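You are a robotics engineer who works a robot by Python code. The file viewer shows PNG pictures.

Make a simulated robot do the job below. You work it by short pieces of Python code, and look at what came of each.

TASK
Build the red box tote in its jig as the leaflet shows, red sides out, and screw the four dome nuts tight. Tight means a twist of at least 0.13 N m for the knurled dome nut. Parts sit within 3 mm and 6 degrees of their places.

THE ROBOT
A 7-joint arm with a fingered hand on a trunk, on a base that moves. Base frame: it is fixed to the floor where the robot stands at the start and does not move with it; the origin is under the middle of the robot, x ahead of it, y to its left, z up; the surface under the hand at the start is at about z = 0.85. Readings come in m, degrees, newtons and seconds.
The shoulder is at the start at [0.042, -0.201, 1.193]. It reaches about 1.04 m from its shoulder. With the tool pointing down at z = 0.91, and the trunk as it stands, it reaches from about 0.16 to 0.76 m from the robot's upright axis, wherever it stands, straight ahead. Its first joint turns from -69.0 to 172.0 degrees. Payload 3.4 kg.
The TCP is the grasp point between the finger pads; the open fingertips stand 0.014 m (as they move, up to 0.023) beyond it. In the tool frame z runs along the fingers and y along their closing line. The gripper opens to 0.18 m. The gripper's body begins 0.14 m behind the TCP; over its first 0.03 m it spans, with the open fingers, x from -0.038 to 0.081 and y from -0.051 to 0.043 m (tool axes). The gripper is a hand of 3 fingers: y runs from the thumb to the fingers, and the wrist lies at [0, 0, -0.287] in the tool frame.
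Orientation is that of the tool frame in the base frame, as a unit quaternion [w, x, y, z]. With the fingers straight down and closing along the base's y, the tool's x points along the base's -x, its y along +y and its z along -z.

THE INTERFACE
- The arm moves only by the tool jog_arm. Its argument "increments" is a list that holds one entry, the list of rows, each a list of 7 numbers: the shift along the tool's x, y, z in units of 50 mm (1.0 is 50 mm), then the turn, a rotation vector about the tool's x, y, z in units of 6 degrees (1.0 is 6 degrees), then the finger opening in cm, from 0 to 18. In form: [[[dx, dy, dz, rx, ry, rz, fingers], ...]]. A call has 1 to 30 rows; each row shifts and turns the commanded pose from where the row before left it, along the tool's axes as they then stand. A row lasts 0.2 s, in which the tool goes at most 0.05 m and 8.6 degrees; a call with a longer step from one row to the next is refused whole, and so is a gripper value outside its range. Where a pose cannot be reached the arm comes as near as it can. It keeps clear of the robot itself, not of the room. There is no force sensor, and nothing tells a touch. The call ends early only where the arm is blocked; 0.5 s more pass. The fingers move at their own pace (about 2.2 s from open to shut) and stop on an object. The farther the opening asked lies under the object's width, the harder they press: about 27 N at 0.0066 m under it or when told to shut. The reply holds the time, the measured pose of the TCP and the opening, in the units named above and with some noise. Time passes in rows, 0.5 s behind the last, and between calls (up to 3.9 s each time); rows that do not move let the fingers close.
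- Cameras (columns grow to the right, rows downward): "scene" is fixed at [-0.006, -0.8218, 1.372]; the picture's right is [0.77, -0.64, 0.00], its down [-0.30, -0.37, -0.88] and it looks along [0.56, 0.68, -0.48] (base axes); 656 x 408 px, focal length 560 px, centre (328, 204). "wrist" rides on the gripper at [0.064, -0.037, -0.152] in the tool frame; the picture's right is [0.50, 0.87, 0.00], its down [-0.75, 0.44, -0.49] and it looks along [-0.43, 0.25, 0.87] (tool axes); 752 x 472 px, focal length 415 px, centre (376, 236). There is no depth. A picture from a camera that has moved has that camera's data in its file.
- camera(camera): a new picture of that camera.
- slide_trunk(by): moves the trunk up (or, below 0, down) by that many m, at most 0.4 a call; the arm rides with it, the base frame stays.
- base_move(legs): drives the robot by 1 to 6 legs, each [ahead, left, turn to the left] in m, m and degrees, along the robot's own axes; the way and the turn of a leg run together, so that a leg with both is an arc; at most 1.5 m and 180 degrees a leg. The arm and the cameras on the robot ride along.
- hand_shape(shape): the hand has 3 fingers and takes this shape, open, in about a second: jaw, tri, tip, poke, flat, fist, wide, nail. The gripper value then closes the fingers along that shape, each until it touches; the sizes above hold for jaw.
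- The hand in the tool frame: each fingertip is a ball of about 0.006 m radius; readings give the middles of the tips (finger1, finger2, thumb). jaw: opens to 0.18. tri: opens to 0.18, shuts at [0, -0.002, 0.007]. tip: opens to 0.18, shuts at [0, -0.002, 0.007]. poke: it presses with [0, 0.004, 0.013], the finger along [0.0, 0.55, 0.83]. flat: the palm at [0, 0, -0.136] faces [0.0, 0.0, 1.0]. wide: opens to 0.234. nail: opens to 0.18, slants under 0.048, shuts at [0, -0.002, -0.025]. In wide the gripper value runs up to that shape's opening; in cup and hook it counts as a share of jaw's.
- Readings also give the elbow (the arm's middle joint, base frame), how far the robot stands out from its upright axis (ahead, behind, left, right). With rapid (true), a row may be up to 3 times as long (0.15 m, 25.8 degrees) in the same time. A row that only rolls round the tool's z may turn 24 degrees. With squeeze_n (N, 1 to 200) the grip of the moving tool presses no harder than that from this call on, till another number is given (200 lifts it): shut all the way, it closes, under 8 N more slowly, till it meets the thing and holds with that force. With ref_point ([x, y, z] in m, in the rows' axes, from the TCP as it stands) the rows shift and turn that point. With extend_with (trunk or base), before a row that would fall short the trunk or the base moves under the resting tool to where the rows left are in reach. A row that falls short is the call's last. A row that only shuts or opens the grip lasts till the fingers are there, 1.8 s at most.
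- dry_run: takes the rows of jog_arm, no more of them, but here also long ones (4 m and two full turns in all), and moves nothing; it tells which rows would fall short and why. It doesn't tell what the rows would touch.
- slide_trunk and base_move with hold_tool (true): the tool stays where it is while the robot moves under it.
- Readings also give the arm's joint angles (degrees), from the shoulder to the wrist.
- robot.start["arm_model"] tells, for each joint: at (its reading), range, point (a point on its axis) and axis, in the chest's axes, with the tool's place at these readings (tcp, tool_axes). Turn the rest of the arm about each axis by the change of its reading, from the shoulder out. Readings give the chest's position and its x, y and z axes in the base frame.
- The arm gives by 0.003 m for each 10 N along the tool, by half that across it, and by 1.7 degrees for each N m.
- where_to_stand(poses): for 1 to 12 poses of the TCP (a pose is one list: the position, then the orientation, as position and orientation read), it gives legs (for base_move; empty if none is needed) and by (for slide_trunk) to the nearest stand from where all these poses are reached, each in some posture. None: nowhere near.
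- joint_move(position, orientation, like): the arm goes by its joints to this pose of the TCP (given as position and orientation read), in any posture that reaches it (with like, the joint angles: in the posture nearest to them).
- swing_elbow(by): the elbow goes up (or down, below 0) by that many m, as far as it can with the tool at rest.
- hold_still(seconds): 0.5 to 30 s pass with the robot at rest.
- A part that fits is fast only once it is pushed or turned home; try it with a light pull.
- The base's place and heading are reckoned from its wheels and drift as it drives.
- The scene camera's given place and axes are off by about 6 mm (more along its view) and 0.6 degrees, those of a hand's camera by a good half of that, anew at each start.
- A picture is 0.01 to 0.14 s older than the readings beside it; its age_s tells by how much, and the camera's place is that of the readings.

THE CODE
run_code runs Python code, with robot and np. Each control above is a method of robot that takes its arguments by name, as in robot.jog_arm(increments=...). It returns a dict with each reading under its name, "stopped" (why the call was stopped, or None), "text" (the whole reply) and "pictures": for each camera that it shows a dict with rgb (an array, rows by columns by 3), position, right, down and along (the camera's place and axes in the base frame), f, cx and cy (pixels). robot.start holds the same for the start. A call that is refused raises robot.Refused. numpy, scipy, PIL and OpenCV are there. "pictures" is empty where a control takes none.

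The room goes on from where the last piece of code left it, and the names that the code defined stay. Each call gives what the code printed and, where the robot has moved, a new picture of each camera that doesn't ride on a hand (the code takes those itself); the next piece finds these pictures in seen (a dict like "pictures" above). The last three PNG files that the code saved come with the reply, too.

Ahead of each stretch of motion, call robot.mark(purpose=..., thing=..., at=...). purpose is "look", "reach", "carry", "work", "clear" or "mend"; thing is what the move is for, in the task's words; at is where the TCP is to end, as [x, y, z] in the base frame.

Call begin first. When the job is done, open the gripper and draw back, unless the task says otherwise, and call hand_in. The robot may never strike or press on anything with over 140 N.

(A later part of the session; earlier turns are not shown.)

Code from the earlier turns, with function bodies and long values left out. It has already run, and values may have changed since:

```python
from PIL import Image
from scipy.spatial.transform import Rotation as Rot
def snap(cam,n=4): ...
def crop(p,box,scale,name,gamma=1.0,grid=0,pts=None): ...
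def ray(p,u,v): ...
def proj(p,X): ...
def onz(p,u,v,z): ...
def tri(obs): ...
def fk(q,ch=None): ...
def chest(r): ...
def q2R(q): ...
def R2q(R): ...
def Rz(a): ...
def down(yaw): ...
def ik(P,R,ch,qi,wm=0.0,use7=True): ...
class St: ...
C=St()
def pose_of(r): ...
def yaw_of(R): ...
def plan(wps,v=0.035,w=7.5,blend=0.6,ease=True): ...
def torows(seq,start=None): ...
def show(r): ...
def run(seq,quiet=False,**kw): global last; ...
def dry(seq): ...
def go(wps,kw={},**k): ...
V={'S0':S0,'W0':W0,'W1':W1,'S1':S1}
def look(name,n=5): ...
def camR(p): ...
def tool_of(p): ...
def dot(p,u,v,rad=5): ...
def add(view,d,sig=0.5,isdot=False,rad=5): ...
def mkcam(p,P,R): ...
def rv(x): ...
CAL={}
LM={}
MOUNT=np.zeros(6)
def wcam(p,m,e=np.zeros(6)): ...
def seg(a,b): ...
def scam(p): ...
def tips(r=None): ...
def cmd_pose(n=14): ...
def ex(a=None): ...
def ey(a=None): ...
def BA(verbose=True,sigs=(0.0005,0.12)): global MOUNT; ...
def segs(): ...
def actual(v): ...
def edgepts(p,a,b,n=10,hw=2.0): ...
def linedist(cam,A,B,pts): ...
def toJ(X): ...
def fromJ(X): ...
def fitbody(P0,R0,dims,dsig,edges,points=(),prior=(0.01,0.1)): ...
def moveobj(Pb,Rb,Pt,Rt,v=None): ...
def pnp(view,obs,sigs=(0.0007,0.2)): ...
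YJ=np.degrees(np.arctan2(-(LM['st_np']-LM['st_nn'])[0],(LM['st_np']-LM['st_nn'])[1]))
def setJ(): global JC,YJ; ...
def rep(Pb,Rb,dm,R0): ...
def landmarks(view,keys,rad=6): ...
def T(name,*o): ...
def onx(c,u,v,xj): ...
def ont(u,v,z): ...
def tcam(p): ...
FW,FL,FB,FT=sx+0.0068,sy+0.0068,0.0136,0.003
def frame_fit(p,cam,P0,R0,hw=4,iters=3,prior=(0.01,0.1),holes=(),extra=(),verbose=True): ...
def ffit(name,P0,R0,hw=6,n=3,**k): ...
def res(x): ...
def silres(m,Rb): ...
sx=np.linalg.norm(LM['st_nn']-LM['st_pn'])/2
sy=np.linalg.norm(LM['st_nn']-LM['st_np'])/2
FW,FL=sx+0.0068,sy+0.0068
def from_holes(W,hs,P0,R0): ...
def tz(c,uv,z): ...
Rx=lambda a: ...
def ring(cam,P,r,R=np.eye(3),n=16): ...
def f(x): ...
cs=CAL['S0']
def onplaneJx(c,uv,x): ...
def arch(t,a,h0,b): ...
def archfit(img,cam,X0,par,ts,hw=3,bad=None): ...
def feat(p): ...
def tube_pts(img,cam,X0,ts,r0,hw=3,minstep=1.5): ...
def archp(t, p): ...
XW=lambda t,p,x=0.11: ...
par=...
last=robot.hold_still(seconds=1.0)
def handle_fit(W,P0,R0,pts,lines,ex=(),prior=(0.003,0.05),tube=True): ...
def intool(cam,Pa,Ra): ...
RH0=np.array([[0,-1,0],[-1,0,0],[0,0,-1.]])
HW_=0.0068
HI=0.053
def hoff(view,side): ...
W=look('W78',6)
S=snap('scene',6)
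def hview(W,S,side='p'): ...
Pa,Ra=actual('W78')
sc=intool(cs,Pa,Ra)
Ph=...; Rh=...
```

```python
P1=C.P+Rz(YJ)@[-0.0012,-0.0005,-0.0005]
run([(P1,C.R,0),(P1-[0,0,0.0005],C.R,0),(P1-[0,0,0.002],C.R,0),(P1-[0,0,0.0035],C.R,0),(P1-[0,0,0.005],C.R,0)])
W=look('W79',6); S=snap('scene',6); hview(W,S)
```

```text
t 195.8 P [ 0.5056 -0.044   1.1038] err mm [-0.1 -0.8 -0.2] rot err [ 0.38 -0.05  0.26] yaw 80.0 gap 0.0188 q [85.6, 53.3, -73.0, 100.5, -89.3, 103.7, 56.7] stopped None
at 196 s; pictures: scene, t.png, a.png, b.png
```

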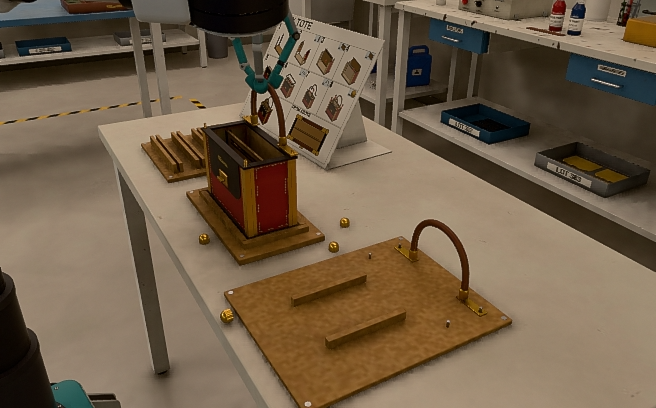

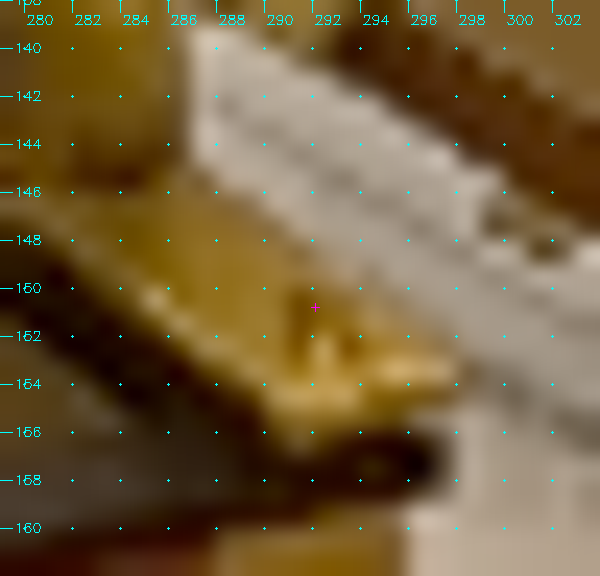

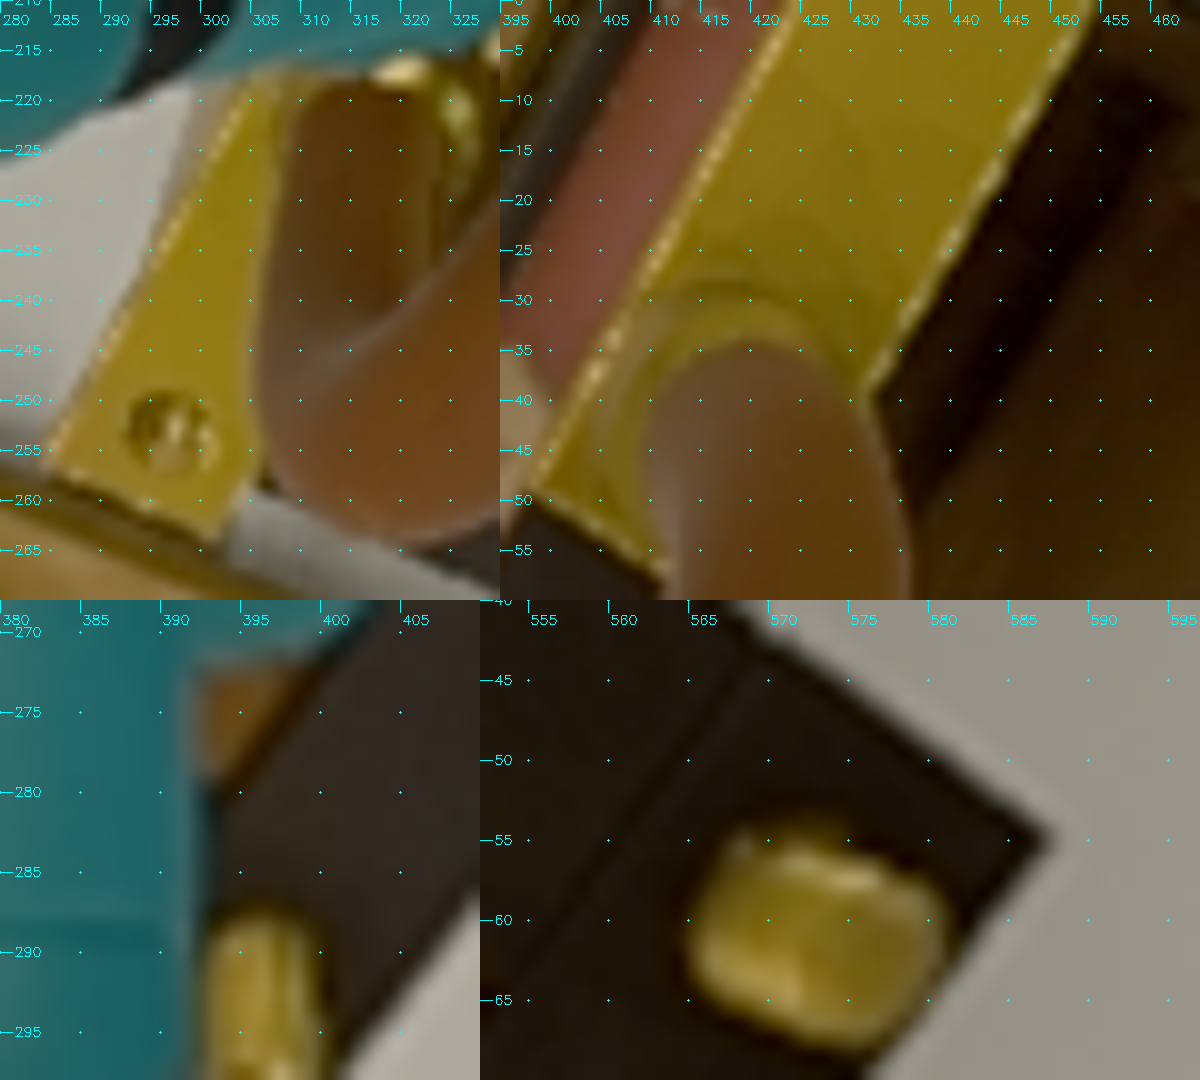

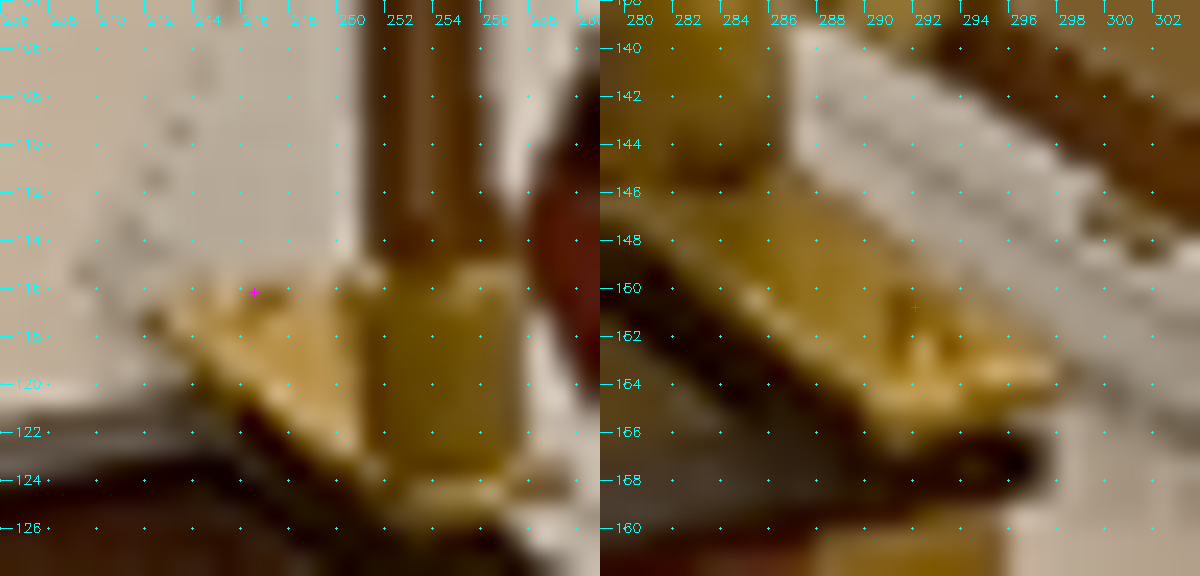

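```python
go([(C.P+Rz(YJ)@[0.0015,0.0003,-0.0056],None,None,0.003)],blend=0.35)
robot.mark(purpose='clear',thing='handle',at=(C.P+[0,0,0.035]).tolist())
run([(C.P,C.R,3.8)]); print(last['fingertips'])
W=look('W80',4); crop(W,(0,0,752,472),2,'a.png',0.6)
S=snap('scene',6); crop(S,(190,60,320,185),8,'c.png',0.7,10)
```

```text
t 196.6 P [ 0.5071 -0.0434  1.0999] err mm [-0.2 -0.3  1.5] rot err [ 0.22 -0.03  0.26] yaw 80.0 gap 0.019 q [85.3, 53.2, -73.1, 100.3, -89.7, 103.3, 56.6] stopped None
t 197.9 P [ 0.5061 -0.0433  1.0982] err mm [-1.2 -0.2 -0.2] rot err [ 0.22 -0.03  0.26] yaw 80.0 gap 0.0379 q [85.1, 53.2, -73.2, 100.3, -89.8, 103.1, 56.6] stopped None
[[0.021, 0.0112, 0.0068], [-0.021, 0.0119, 0.0075], [0.0, -0.0246, 0.007]]
at 198 s; pictures: scene, a.png, c.png
```

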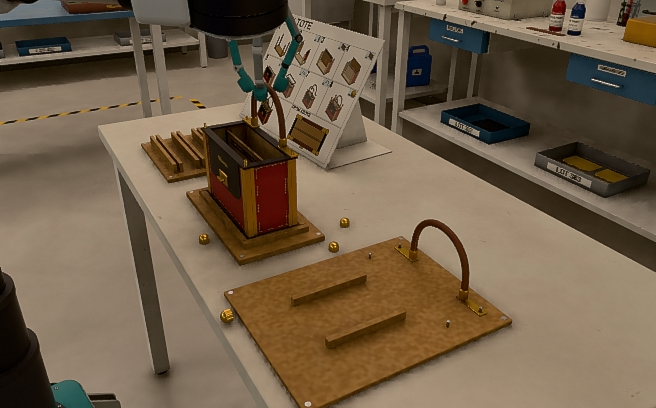

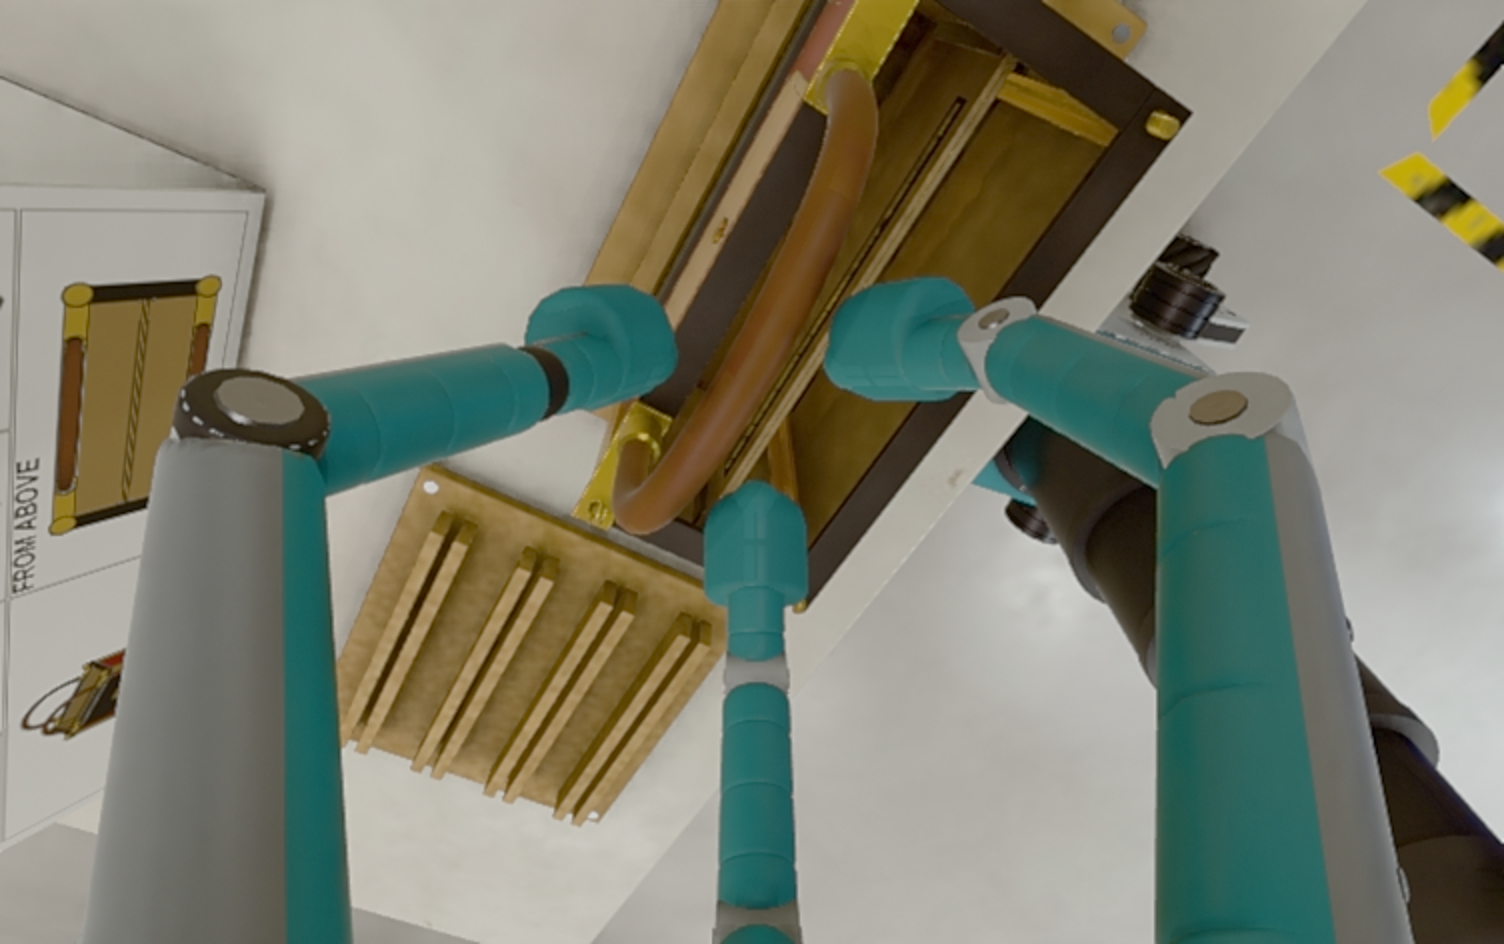

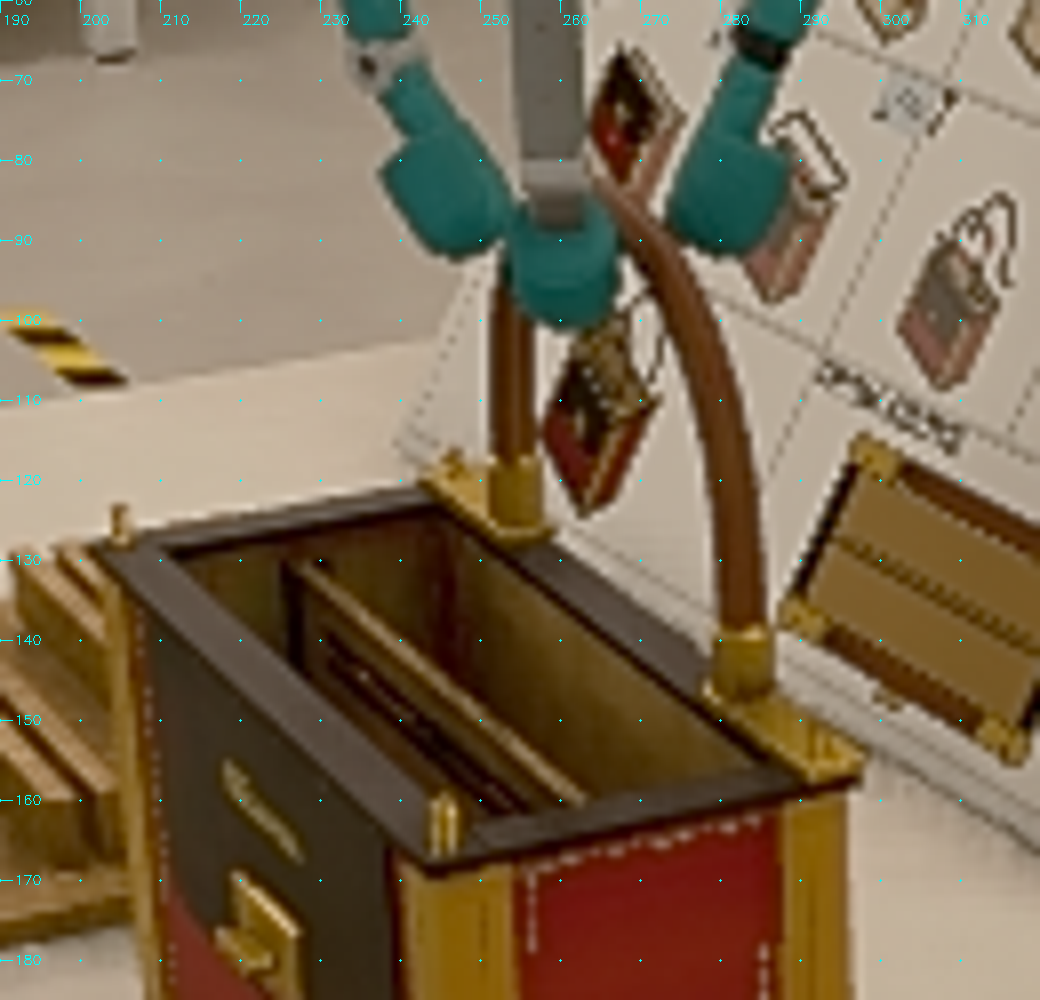

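```python
Pg=fromJ([0.170-0.0052,-0.3316,0.9552])-[0.0015,-0.0002,0.0003]; Rg=down(90+YJ-0.2)
robot.mark(purpose='reach',thing='handle',at=Pg.tolist())
J0=toJ(C.P)
seq=plan([(C.P+[0,0,0.032],None,None,0.016),(fromJ([0.075,-0.09,1.128]),Rg,None),(Pg+[0,0,0.05],Rg,None),(Pg+[0,0,0.018],None,None,0.016),(Pg,None,3.5,0.007)],blend=0.7)
for P_,R_,g_ in seq: print(np.round(toJ(P_)*1000),end=' ')
dry(seq); run(seq)
W=look('W81',6); c=wcam(W,MOUNT)
ks=[k for k in('jig_pn','jig_nn','board_np','board_pp')]
crop(W,(0,0,752,472),2,'a.png',0.6,0,[proj(c,XW(t,par,0.17)) for t in np.linspace(-1.5,1.5,21)]+[proj(c,LM[k]) for k in ks+['p2p','p1p','p1n']])
apex=XW(0,par,0.17); apex[2]=0.9487; Pa,Ra=tool_of(W); print(Ra.T@(apex-Pa)*1000)
```

```text
[  36.   -2. 1106.] [  36.   -4. 1119.] [  42.  -17. 1128.] [  54.  -44. 1129.] [  68.  -75. 1127.] [  80. -105. 1119.] [  91. -135. 1105.] [ 102. -164. 1090.] [ 113. -193. 1075.] [ 123. -223. 1060.] [ 134. -252. 1046.] [ 145. -281. 1031.] [ 155. -309. 1016.] [ 161. -327. 1000.] [ 163. -331.  985.] [ 163. -332.  973.] [ 163. -332.  964.] [ 163. -332.  958.] [ 163. -332.  955.] 19 rows: every row is in reach
fingertips at the last pose, as now bent (base frame): [[0.561, -0.408, 0.949], [0.569, -0.367, 0.949], [0.601, -0.394, 0.949]]
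t 202.3 P [ 0.5778 -0.3904  0.9556] err mm [ 2.5 -0.1  0.7] rot err [-0.09 -0.07  0.38] yaw 80.1 gap 0.0365 q [74.2, 66.4, -75.6, 58.8, -95.6, 85.9, 1.6] stopped None
[ 0.7978 -3.623   5.6768]
at 202 s; pictures: scene, a.png
```

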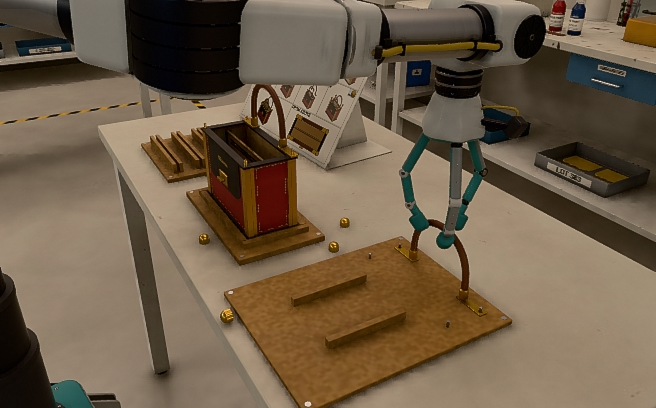

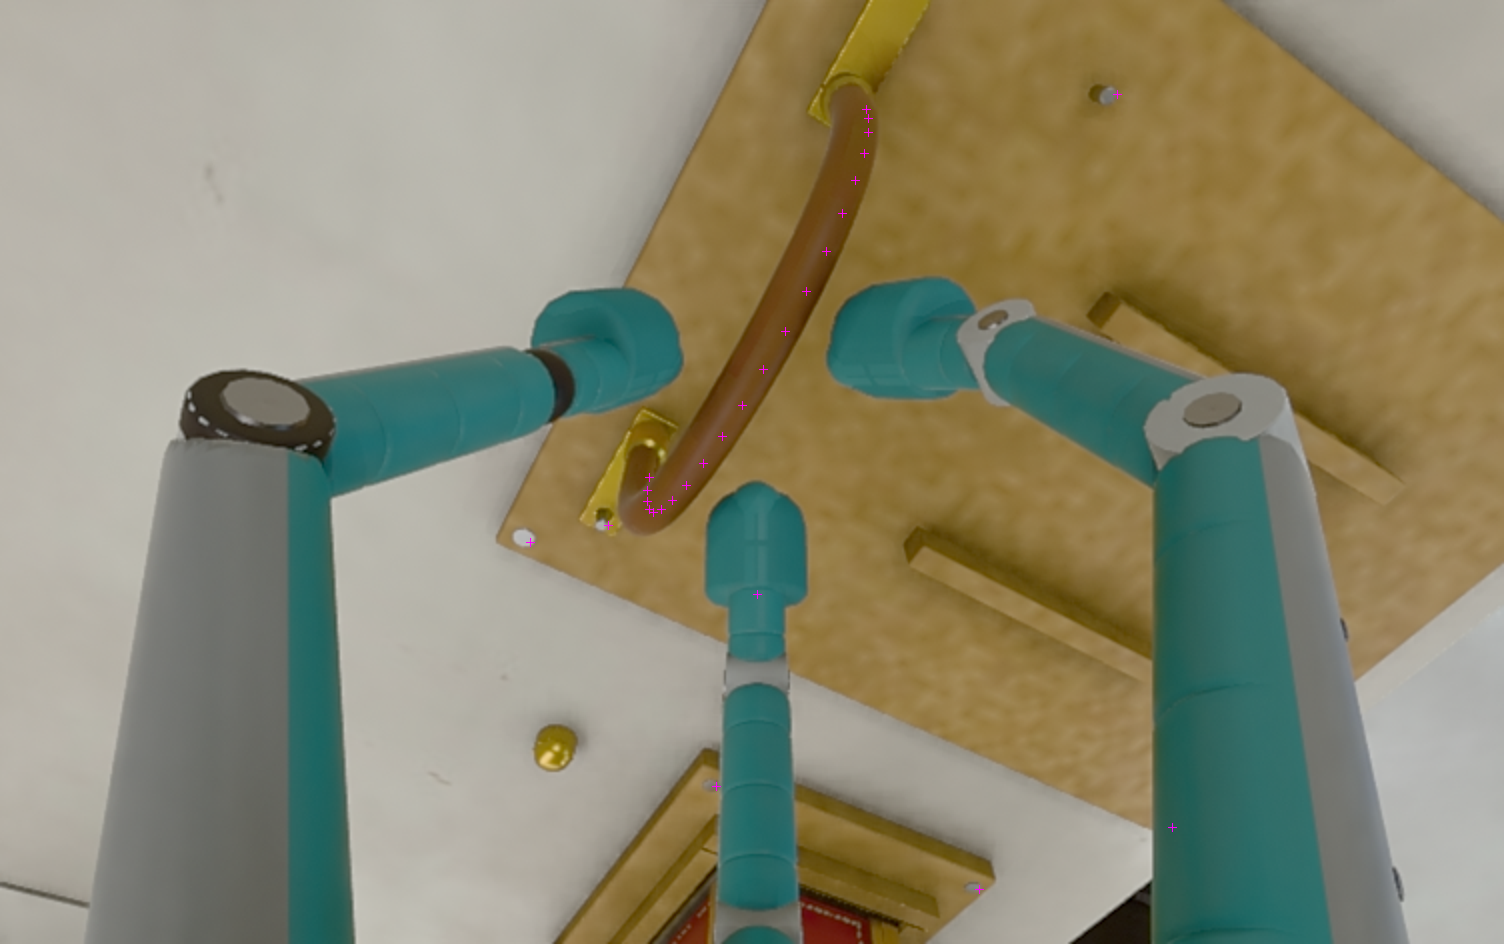

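```python
c=pnp('W81',landmarks('W81',['jig_nn','board_pp'],rad=6)+[('p2p',dot(W,301.2,262.3,3),0.4),('p1n',dot(W,553.8,47.6,4),0.4)],sigs=(0.001,0.3)); Pa,Ra=actual('W81'); at=Ra.T@(apex-Pa); print(at*1000)
dz=float(np.clip(at[2]-0.0046,-0.001,0.0015)); print(dz)
P1=C.P-[0,0,dz*0.6]
run([(P1,C.R,2.4),(P1,C.R,0.0)],squeeze_n=12); print(last['fingertips'])
last=robot.hold_still(seconds=0.8); print(last['clock'],last['fingertips'])
robot.mark(purpose='carry',thing='handle',at=fromJ([-sx-0.006,-0.001,1.097]).tolist())
go([(C.P+[0,0,0.015],None,None,0.004)],blend=0.4); print(last['fingertips'])
W=look('W82',4); crop(W,(0,0,752,472),2,'c.png',0.6)
Image.fromarray(np.hstack([crop(W,(280,210,330,270),10,'t.png',0.7,5),crop(W,(395,0,465,60),10,'t.png',0.7,5)])).save('a.png')
S=snap('scene',6); V['S82']=S; crop(S,(385,195,500,325),8,'b.png',0.8,10)
```

```text
W81 e [-5.0848 -0.7137 -0.3672] [ 0.1068 -1.5004 -0.4869] res [-6.6  0.3  5.2  6.2  1.3 -1.8 -0.1 -5.9]
[-0.8212 -8.3639  5.5447]
0.0009447008111242499
t 204.7 P [ 0.5765 -0.3899  0.955 ] err mm [1.2 0.4 0.7] rot err [-0.09 -0.07  0.31] yaw 80.0 gap 0.0155 q [74.1, 66.5, -75.6, 59.0, -95.6, 85.8, 1.8] stopped None
[[0.0041, 0.0052, 0.0044], [-0.0054, 0.0048, 0.0042], [0.0005, -0.0144, 0.0064]]
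205.5 [[0.0041, 0.0052, 0.0044], [-0.0054, 0.0048, 0.0042], [0.0004, -0.0135, 0.0056]]
t 206.9 P [ 0.5765 -0.3911  0.97  ] err mm [ 1.2 -0.8  0.7] rot err [-0.1  -0.23  0.31] yaw 80.0 gap 0.0153 q [75.5, 66.8, -75.2, 59.5, -95.9, 87.5, 1.9] stopped None
[[0.0041, 0.0052, 0.0044], [-0.0054, 0.0048, 0.0042], [0.0004, -0.0135, 0.0056]]
at 207 s; pictures: scene, t.png, a.png, b.png
```

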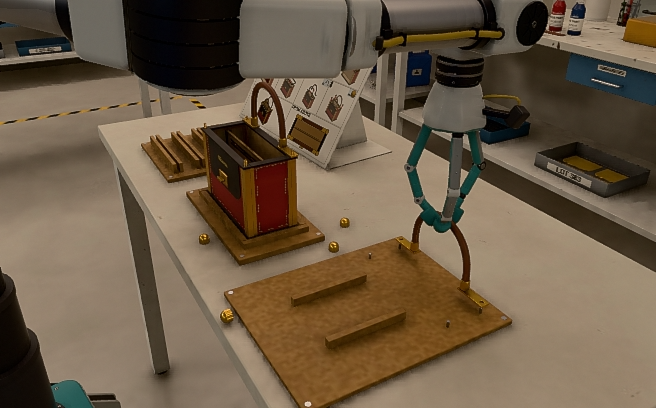

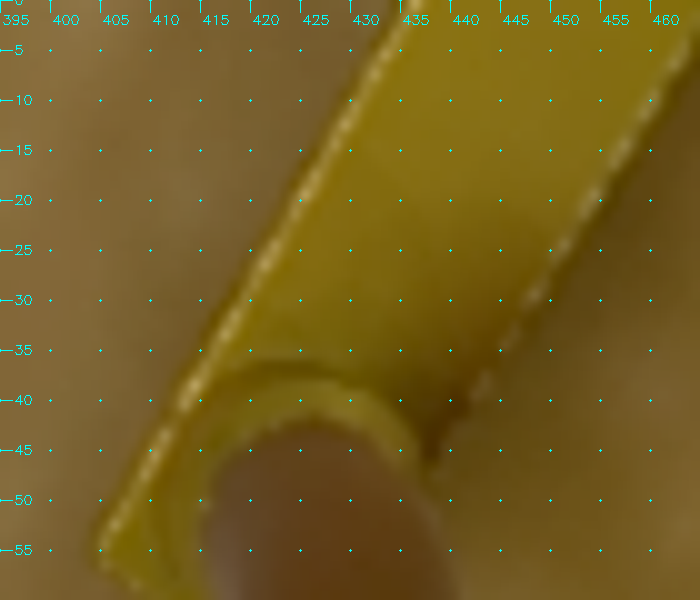

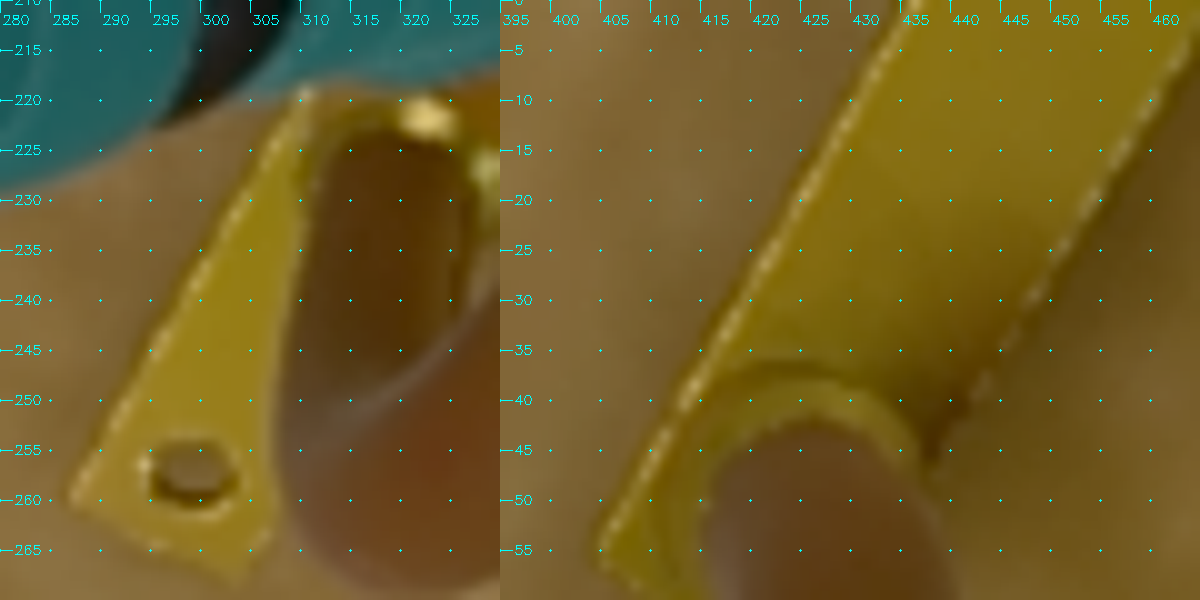

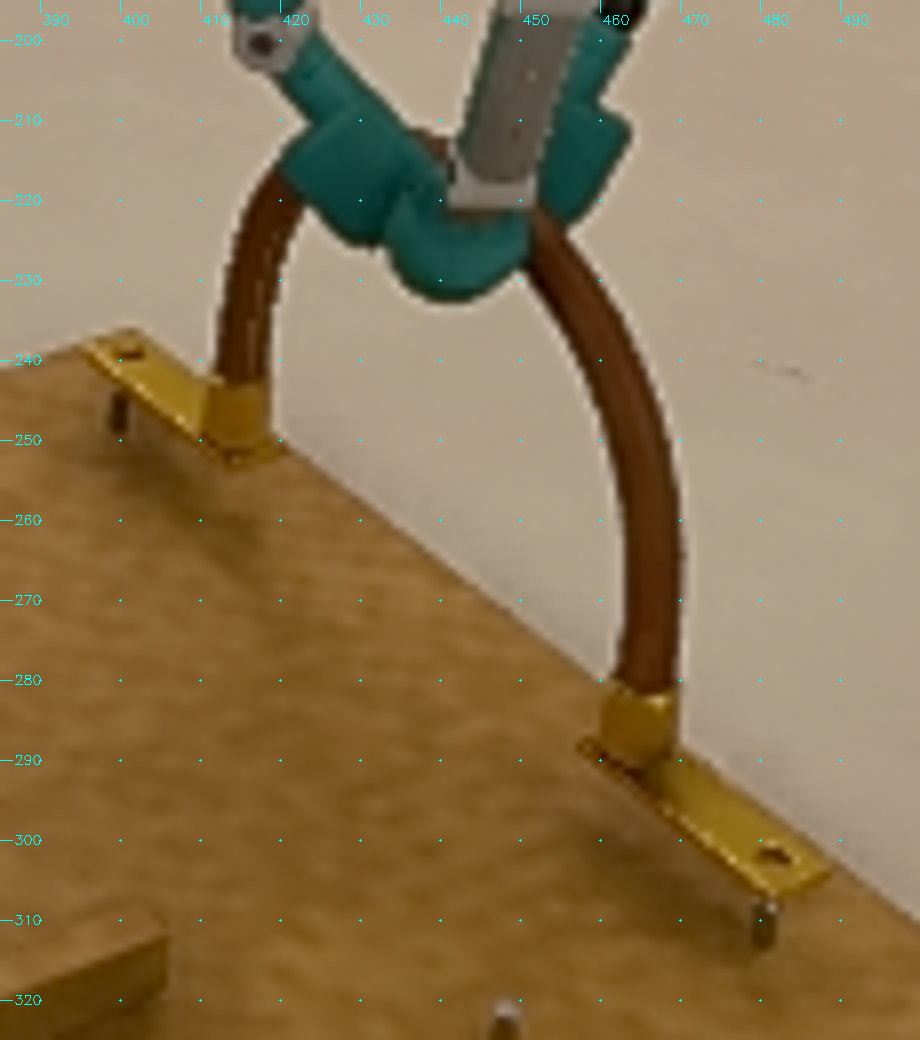

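```python
W=V['W82']; Pa,Ra=tool_of(W); Pa=Pa+[0,0,0.0005]; sc=intool(cs,Pa,Ra); APZ=0.005
Ph,Rh=handle_fit(W,np.array([0.0,-0.005,0.094]),RH0,[([0,sy,0],(299.3,257.2),0.3),([HW_,-HI,0],(405.0,55.0),0.7)],
   [([HW_,-HI,0],[HW_,-0.09,0],[(407,52),(436,0.5)],0.4),([-HW_,-HI,0],[-HW_,-0.09,0],[(443,39),(463.5,5.5)],0.4)],
   [(sc,[0,sy,0],(401.2,239.2),0.7),(sc,[0,-sy,0],(481.8,302.0),0.7)])
mid=(LM['st_np']+LM['st_nn'])/2
Rg=Rz(YJ)@Rh.T; Pg=np.r_[mid[:2],1.0108+0.002+0.005]-Rg@Ph
J0=toJ(C.P); Jg=toJ(Pg); print(J0,Jg)
seq=plan([(C.P+[0,0,0.03],None,None,0.015),(fromJ([-0.025,-0.255,Jg[2]+0.016]),Rg,None,0.03),(fromJ([Jg[0]-0.004,-0.18,Jg[2]+0.018]),Rg,None,0.028),(fromJ([Jg[0]-0.001,-0.02,Jg[2]+0.018]),Rg,None,0.028),(Pg+[0,0,0.013],None,None,0.015),(Pg,None,None,0.006)],blend=0.9)
for P_,R_,g_ in seq: print(np.round(toJ(P_+R_@(Ph+Rh@[0,0.102,-0.002]))*1000),end=' ')
dry(seq); run(seq); print(last['fingertips'])
W=look('W83',6); c=wcam(W,MOUNT)
crop(W,(0,0,752,472),2,'a.png',0.6,0,[proj(c,LM[k]) for k in LM if k[:2] in('st','ji','ra') and (LM[k]-c['position'])@c['along']>0.05])
S=snap('scene',6); V['S83']=S
Image.fromarray(np.hstack([crop(W,(280,210,330,270),10,'t.png',0.7,5),crop(W,(395,0,465,60),10,'t.png',0.7,5)])).save('b.png')
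Image.fromarray(np.hstack([crop(S,(194,110,219,134),24,'t.png',0.7,2,[proj(cs,LM['st_np'])]),crop(S,(232,146,257,170),24,'t.png',0.7,2,[proj(cs,LM['st_nn'])])])).save('c.png'); crop(W,(0,0,752,472),2,'a.png',0.6,0,[proj(c,LM[k]) for k in LM if k[:2] in('st','ji','ra') and (LM[k]-c['position'])@c['along']>0.05]);
```

```text
res [ 0.3 -0.  -0.3 -0.2  1.2 -0.3 -0.3 -0.  -0.8 -0.3 -1.3 -0.   0.3  0.4  0.3  0.1  0.  -0.1 -0.1 -0.1 -0.2 -0.1 -0.5 -1.   0.3  0.8  0.9 -0.6]
handle in tool [-1.4438 -6.1845 93.2635] [1.0524 0.3222 0.851 ] apex [-1.9547 -4.5591  4.5799]
[ 0.1633 -0.3317  0.9693] [-0.0455 -0.0032  1.1112]
[ 171. -228.  880.] [ 169. -227.  891.] [ 161. -224.  906.] [ 144. -217.  921.] [ 121. -208.  937.] [  98. -199.  953.] [  74. -189.  968.] [  51. -180.  984.] [  28. -170. 1000.] [   5. -160. 1015.] [ -14. -146. 1026.] [ -28. -125. 1031.] [ -36. -100. 1033.] [ -42.  -73. 1034.] [ -44.  -46. 1034.] [ -44.  -19. 1034.] [ -43.    8. 1034.] [ -43.   36. 1034.] [ -42.   62. 1033.] [ -42.   83. 1032.] [ -41.   95. 1028.] [ -41.  100. 1023.] [ -41.  101. 1018.] [ -41.  101. 1016.] 24 rows: every row is in reach
fingertips at the last pose, as now bent (base frame): [[0.422, -0.033, 1.106], [0.423, -0.024, 1.108], [0.44, -0.032, 1.105]]
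t 212.0 P [ 0.4267 -0.0299  1.112 ] err mm [-0.6  0.5  0.8] rot err [ 0.14 -0.14  0.15] yaw 80.9 gap 0.0153 q [87.8, 58.0, -72.9, 115.0, -84.1, 104.0, 66.6] stopped None
[[0.0046, 0.0035, 0.0049], [-0.0047, 0.0042, 0.0045], [0.0001, -0.0135, 0.0058]]
at 212 s; pictures: scene, t.png, c.png, a.png
```

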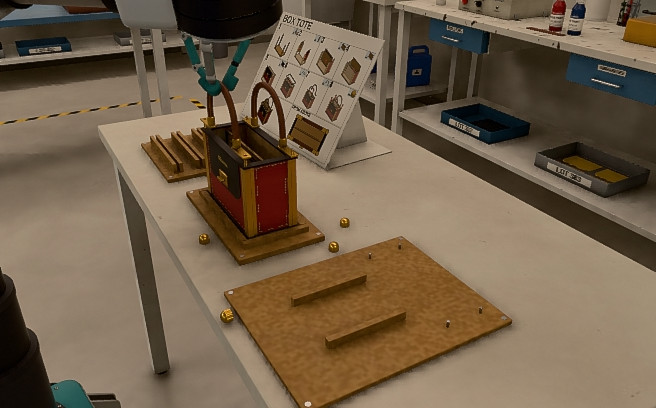

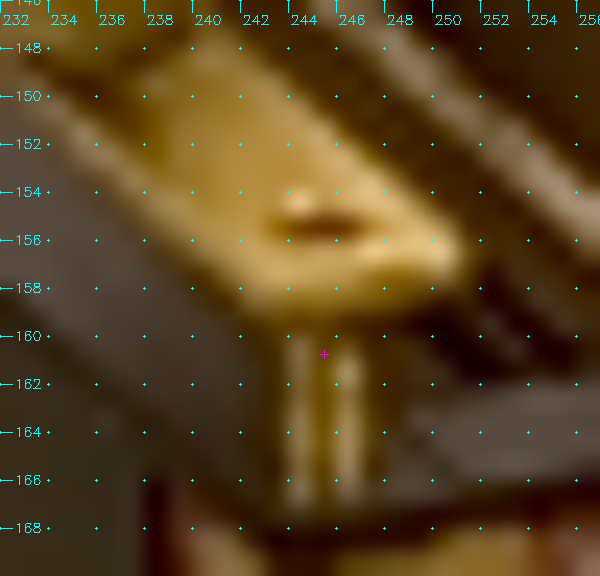

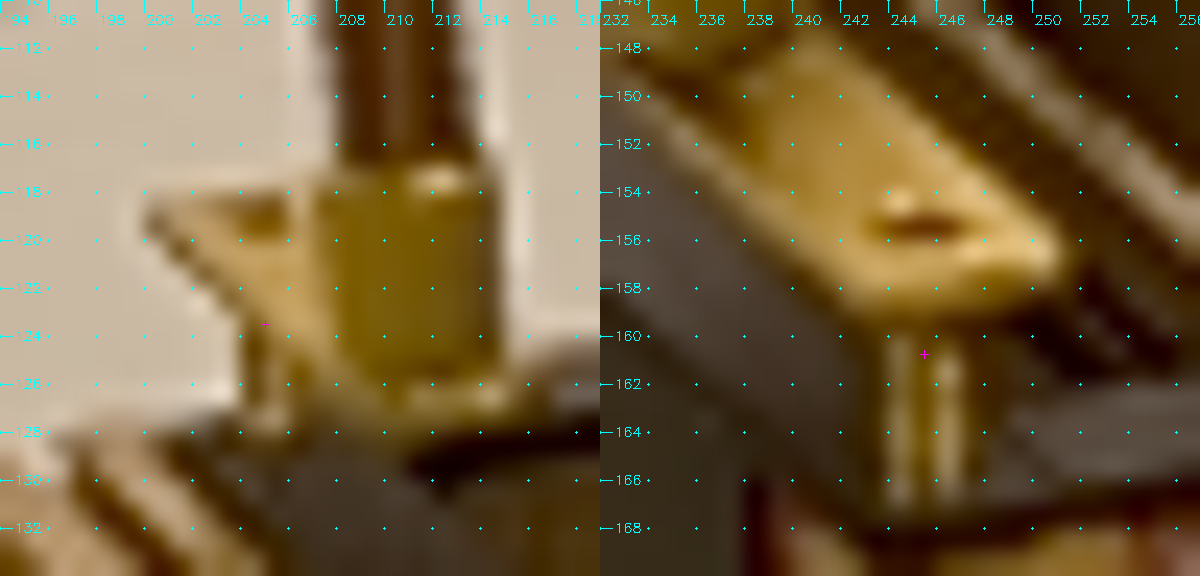

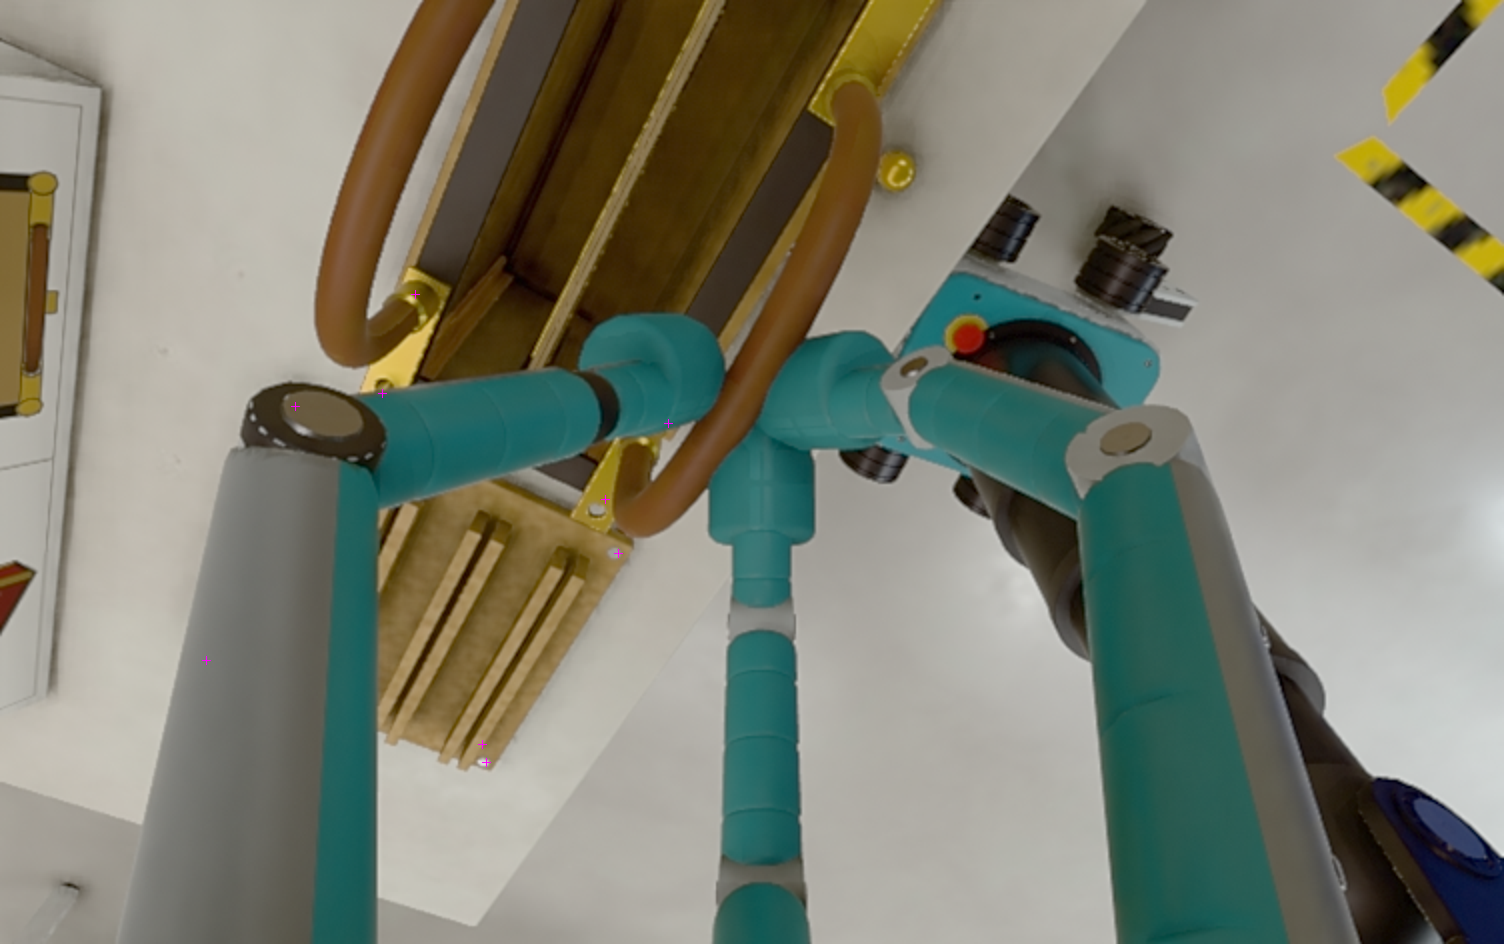

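```python
Pf0=fromJ([0.0,-0.0015,1.0]); 
Pf,Rf,Us=frame_fit(V['W72'],CAL['W72'],Pf0,Rz(YJ),hw=4,prior=(0.001,0.01)); print('frame vs J',toJ(Pf)*1000,np.degrees(Rot.from_matrix(Rz(YJ).T@Rf).as_rotvec()))
W=V['W83']; c=pnp('W83',landmarks('W83',['rack_nn','rack_np'],rad=4),sigs=(0.001,0.25))
pts=[proj(c,Pf+Rf@[x,y,0]) for x in(-FW,-FW+FB,FW-FB,FW) for y in np.linspace(-0.06,0.103,18)]+[proj(c,Pf+Rf@[x,y,0]) for y in(FL,FL-FB) for x in np.linspace(-0.04,0.04,17)]
crop(W,(170,0,470,290),4.5,'a.png',0.6,0,pts)
Image.fromarray(np.hstack([crop(W,(260,210,330,270),10,'t.png',0.7,5,pts),crop(W,(395,0,470,60),10,'t.png',0.7,5)])).save('b.png')
```

```text
n 115 mad 0.08602815063990504 grow 0.08736934911747045 pts []
frame vs J [  -0.7405   -2.0529 1001.8455] [0.0063 0.0142 0.0467]
W83 e [-0.6672  0.2679 -0.1012] [-0.1743  0.2235  0.0045] res [ 0.2  0.5 -0.1 -0.5]
at 212 s; pictures: a.png, t.png, b.png
```

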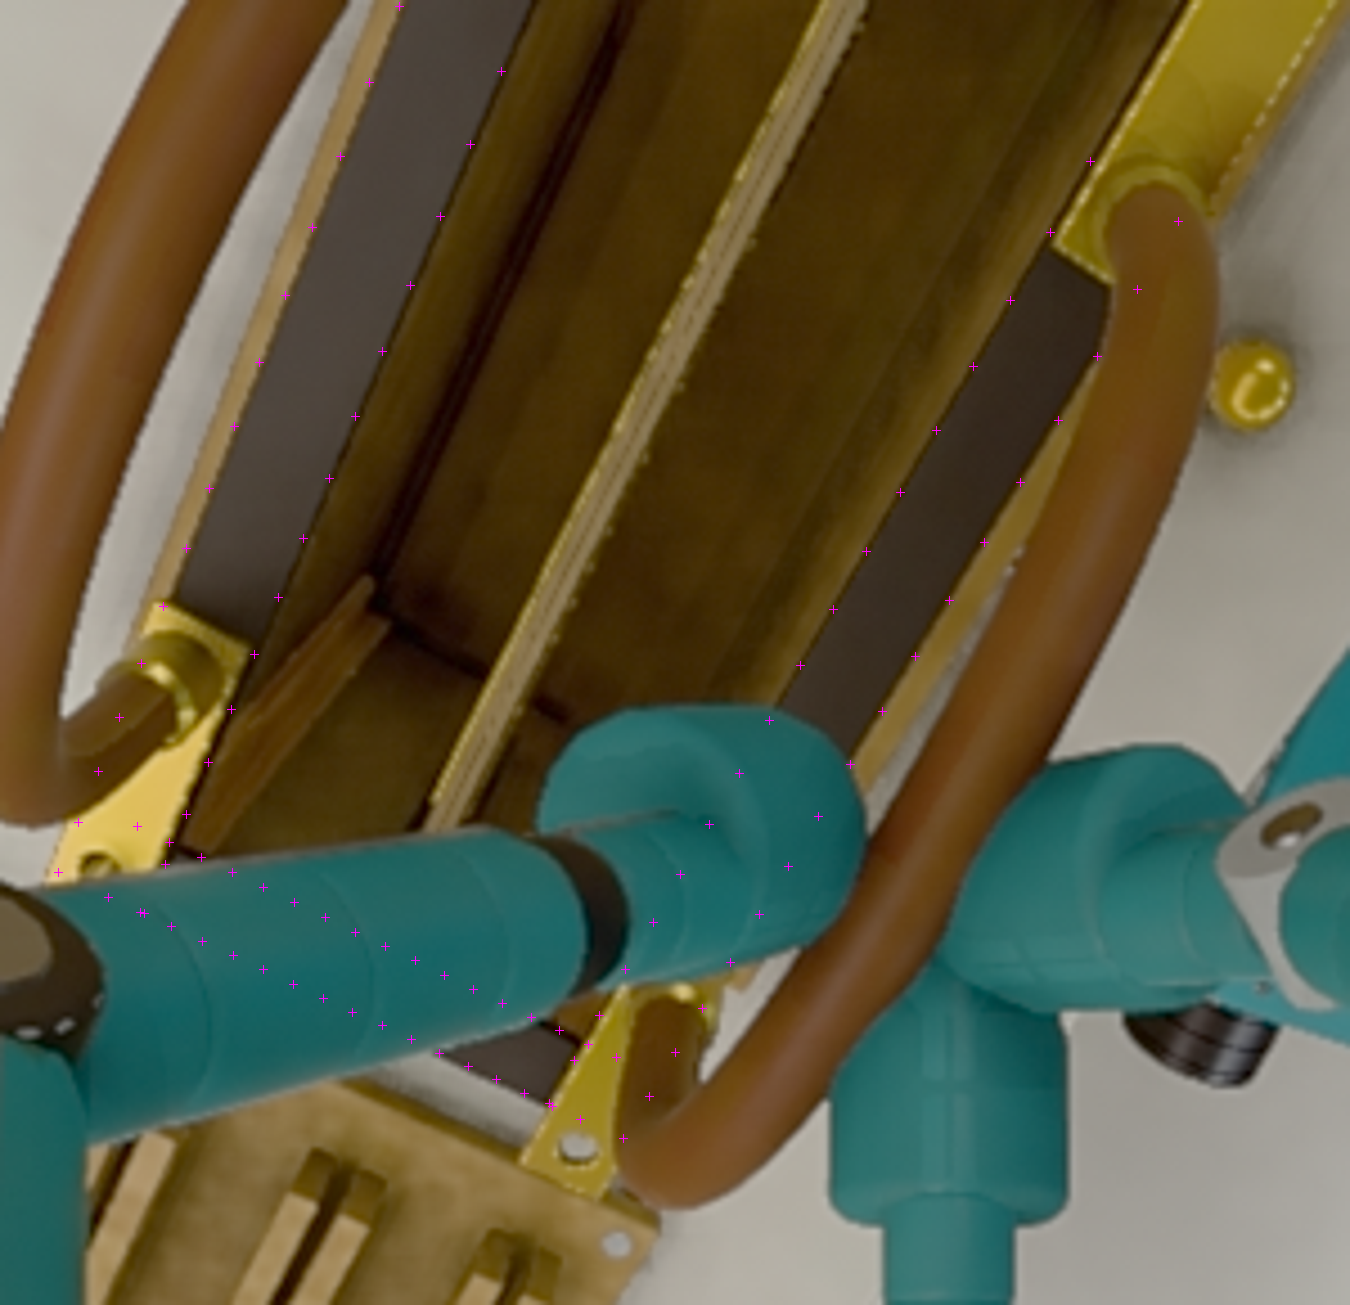

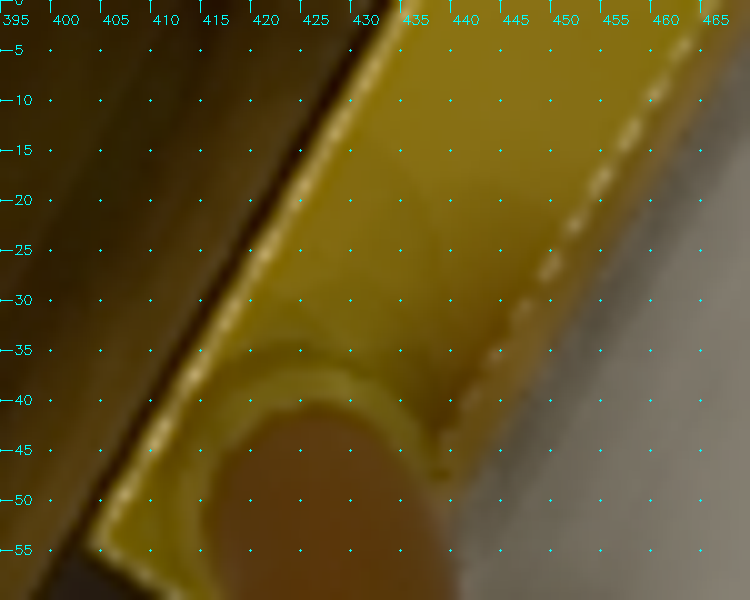

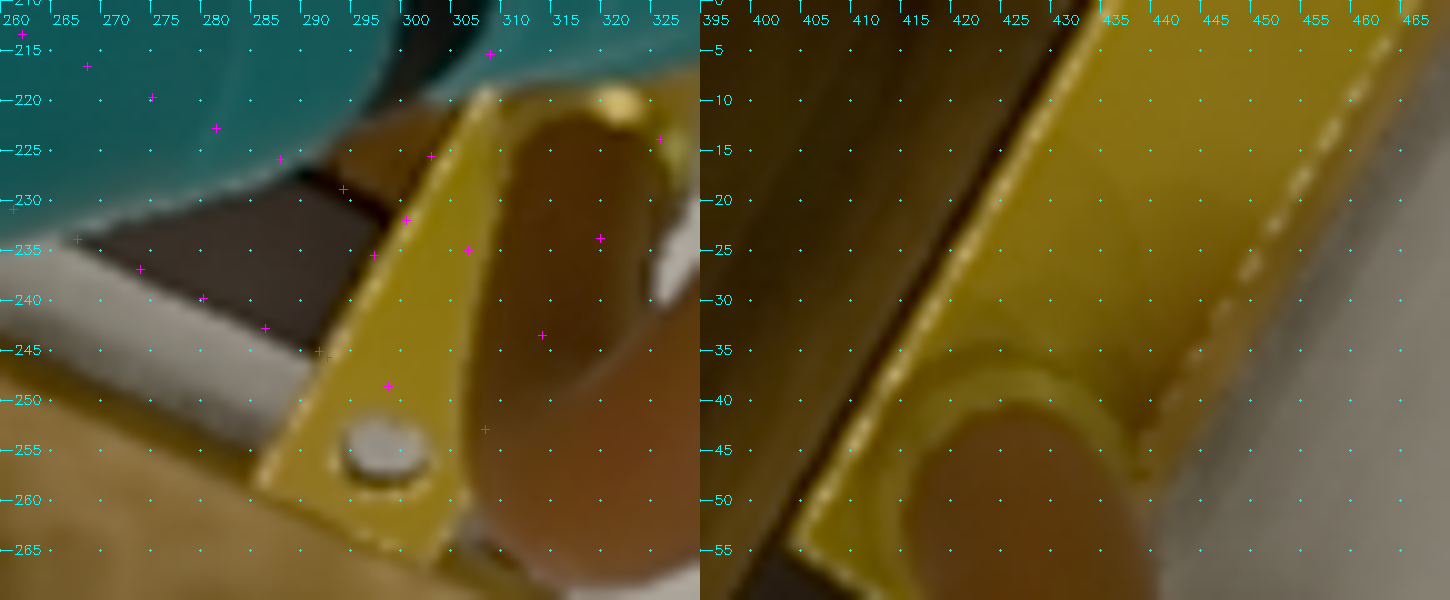

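```python
Pa,Ra=actual('W83'); sc=intool(cs,Pa,Ra); APZ=0.005
Ph,Rh=handle_fit(W,Ph,Rh,[([0,sy,0],(298.3,255.2),0.3),([HW_,-HI,0],(404.4,54.3),0.6)],
   [([HW_,-HI,0],[HW_,-0.09,0],[(407.5,49),(435.5,0.5)],0.4),([-HW_,-HI,0],[-HW_,-0.09,0],[(444.5,35.5),(464,4)],0.4)],
   [(sc,[0,sy,0],(204.7,119.2),0.5),(sc,[0,-sy,0],(245.4,155.5),0.3)])
Pw,Rw=hoff('W83','n')
```

```text
res [-0.   0.3  0.1 -0.8  0.5 -0.  -0.3 -0.  -0.2  1.5 -1.8  0.2  1.2  0.8  0.4  0.2  0.2 -0.  -0.  -0.1 -0.3 -0.3 -0.8 -1.1 -0.   0.5  0.6 -0.8]
handle in tool [-1.0386 -6.9585 93.1124] [1.3176 0.9914 1.1076] apex [-2.5928 -4.9339  4.4492]
st_np [0.2566 1.2347 6.4573]
st_nn [-0.0036  1.2452  8.4294]
rot [-0.5927 -0.3149 -0.0758]
at 212 s; pictures: none, as the robot has not moved
```

```python
Rn=Rz(YJ)@Rx(0.4)@Rz(YJ).T@Rw
Pn,Rn=moveobj(Pw,Rw,Pw+Rz(YJ)@[-0.0001,-0.0010,-0.0036],Rn,'W83'); print((Pn-C.P)*1000)
go([(Pn,Rn,None,0.002)],blend=0.35)
W=look('W84',6); S=snap('scene',6)
def hview2(W,S):
    pts=[proj(wcam(W,MOUNT),LM['st_np'])]
    Image.fromarray(np.hstack([crop(W,(260,220,320,275),12,'t.png',0.7,5),crop(W,(395,0,470,55),12,'t.png',0.7,5)])).save('a.png')
    Image.fromarray(np.hstack([crop(S,(194,110,219,134),24,'t.png',0.7,2,[proj(cs,LM['st_np'])]),crop(S,(232,146,257,170),24,'t.png',0.7,2,[proj(cs,LM['st_nn'])])])).save('b.png')
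hview2(W,S); print(landmarks('W84',['rack_nn','rack_np'],rad=4))
```

```text
[-0.3875 -1.6077 -3.6148]
t 213.1 P [ 0.4269 -0.0317  1.1096] err mm [0.  0.3 2.1] rot err [-0.25 -0.07  0.15] yaw 80.9 gap 0.0154 q [87.4, 58.4, -73.0, 115.3, -84.5, 103.6, 66.4] stopped None
[('rack_nn', (np.float64(306.05), np.float64(279.81)), 0.25), ('rack_np', (np.float64(239.86), np.float64(385.46)), 0.25)]
at 213 s; pictures: scene, a.png, t.png, b.png
```

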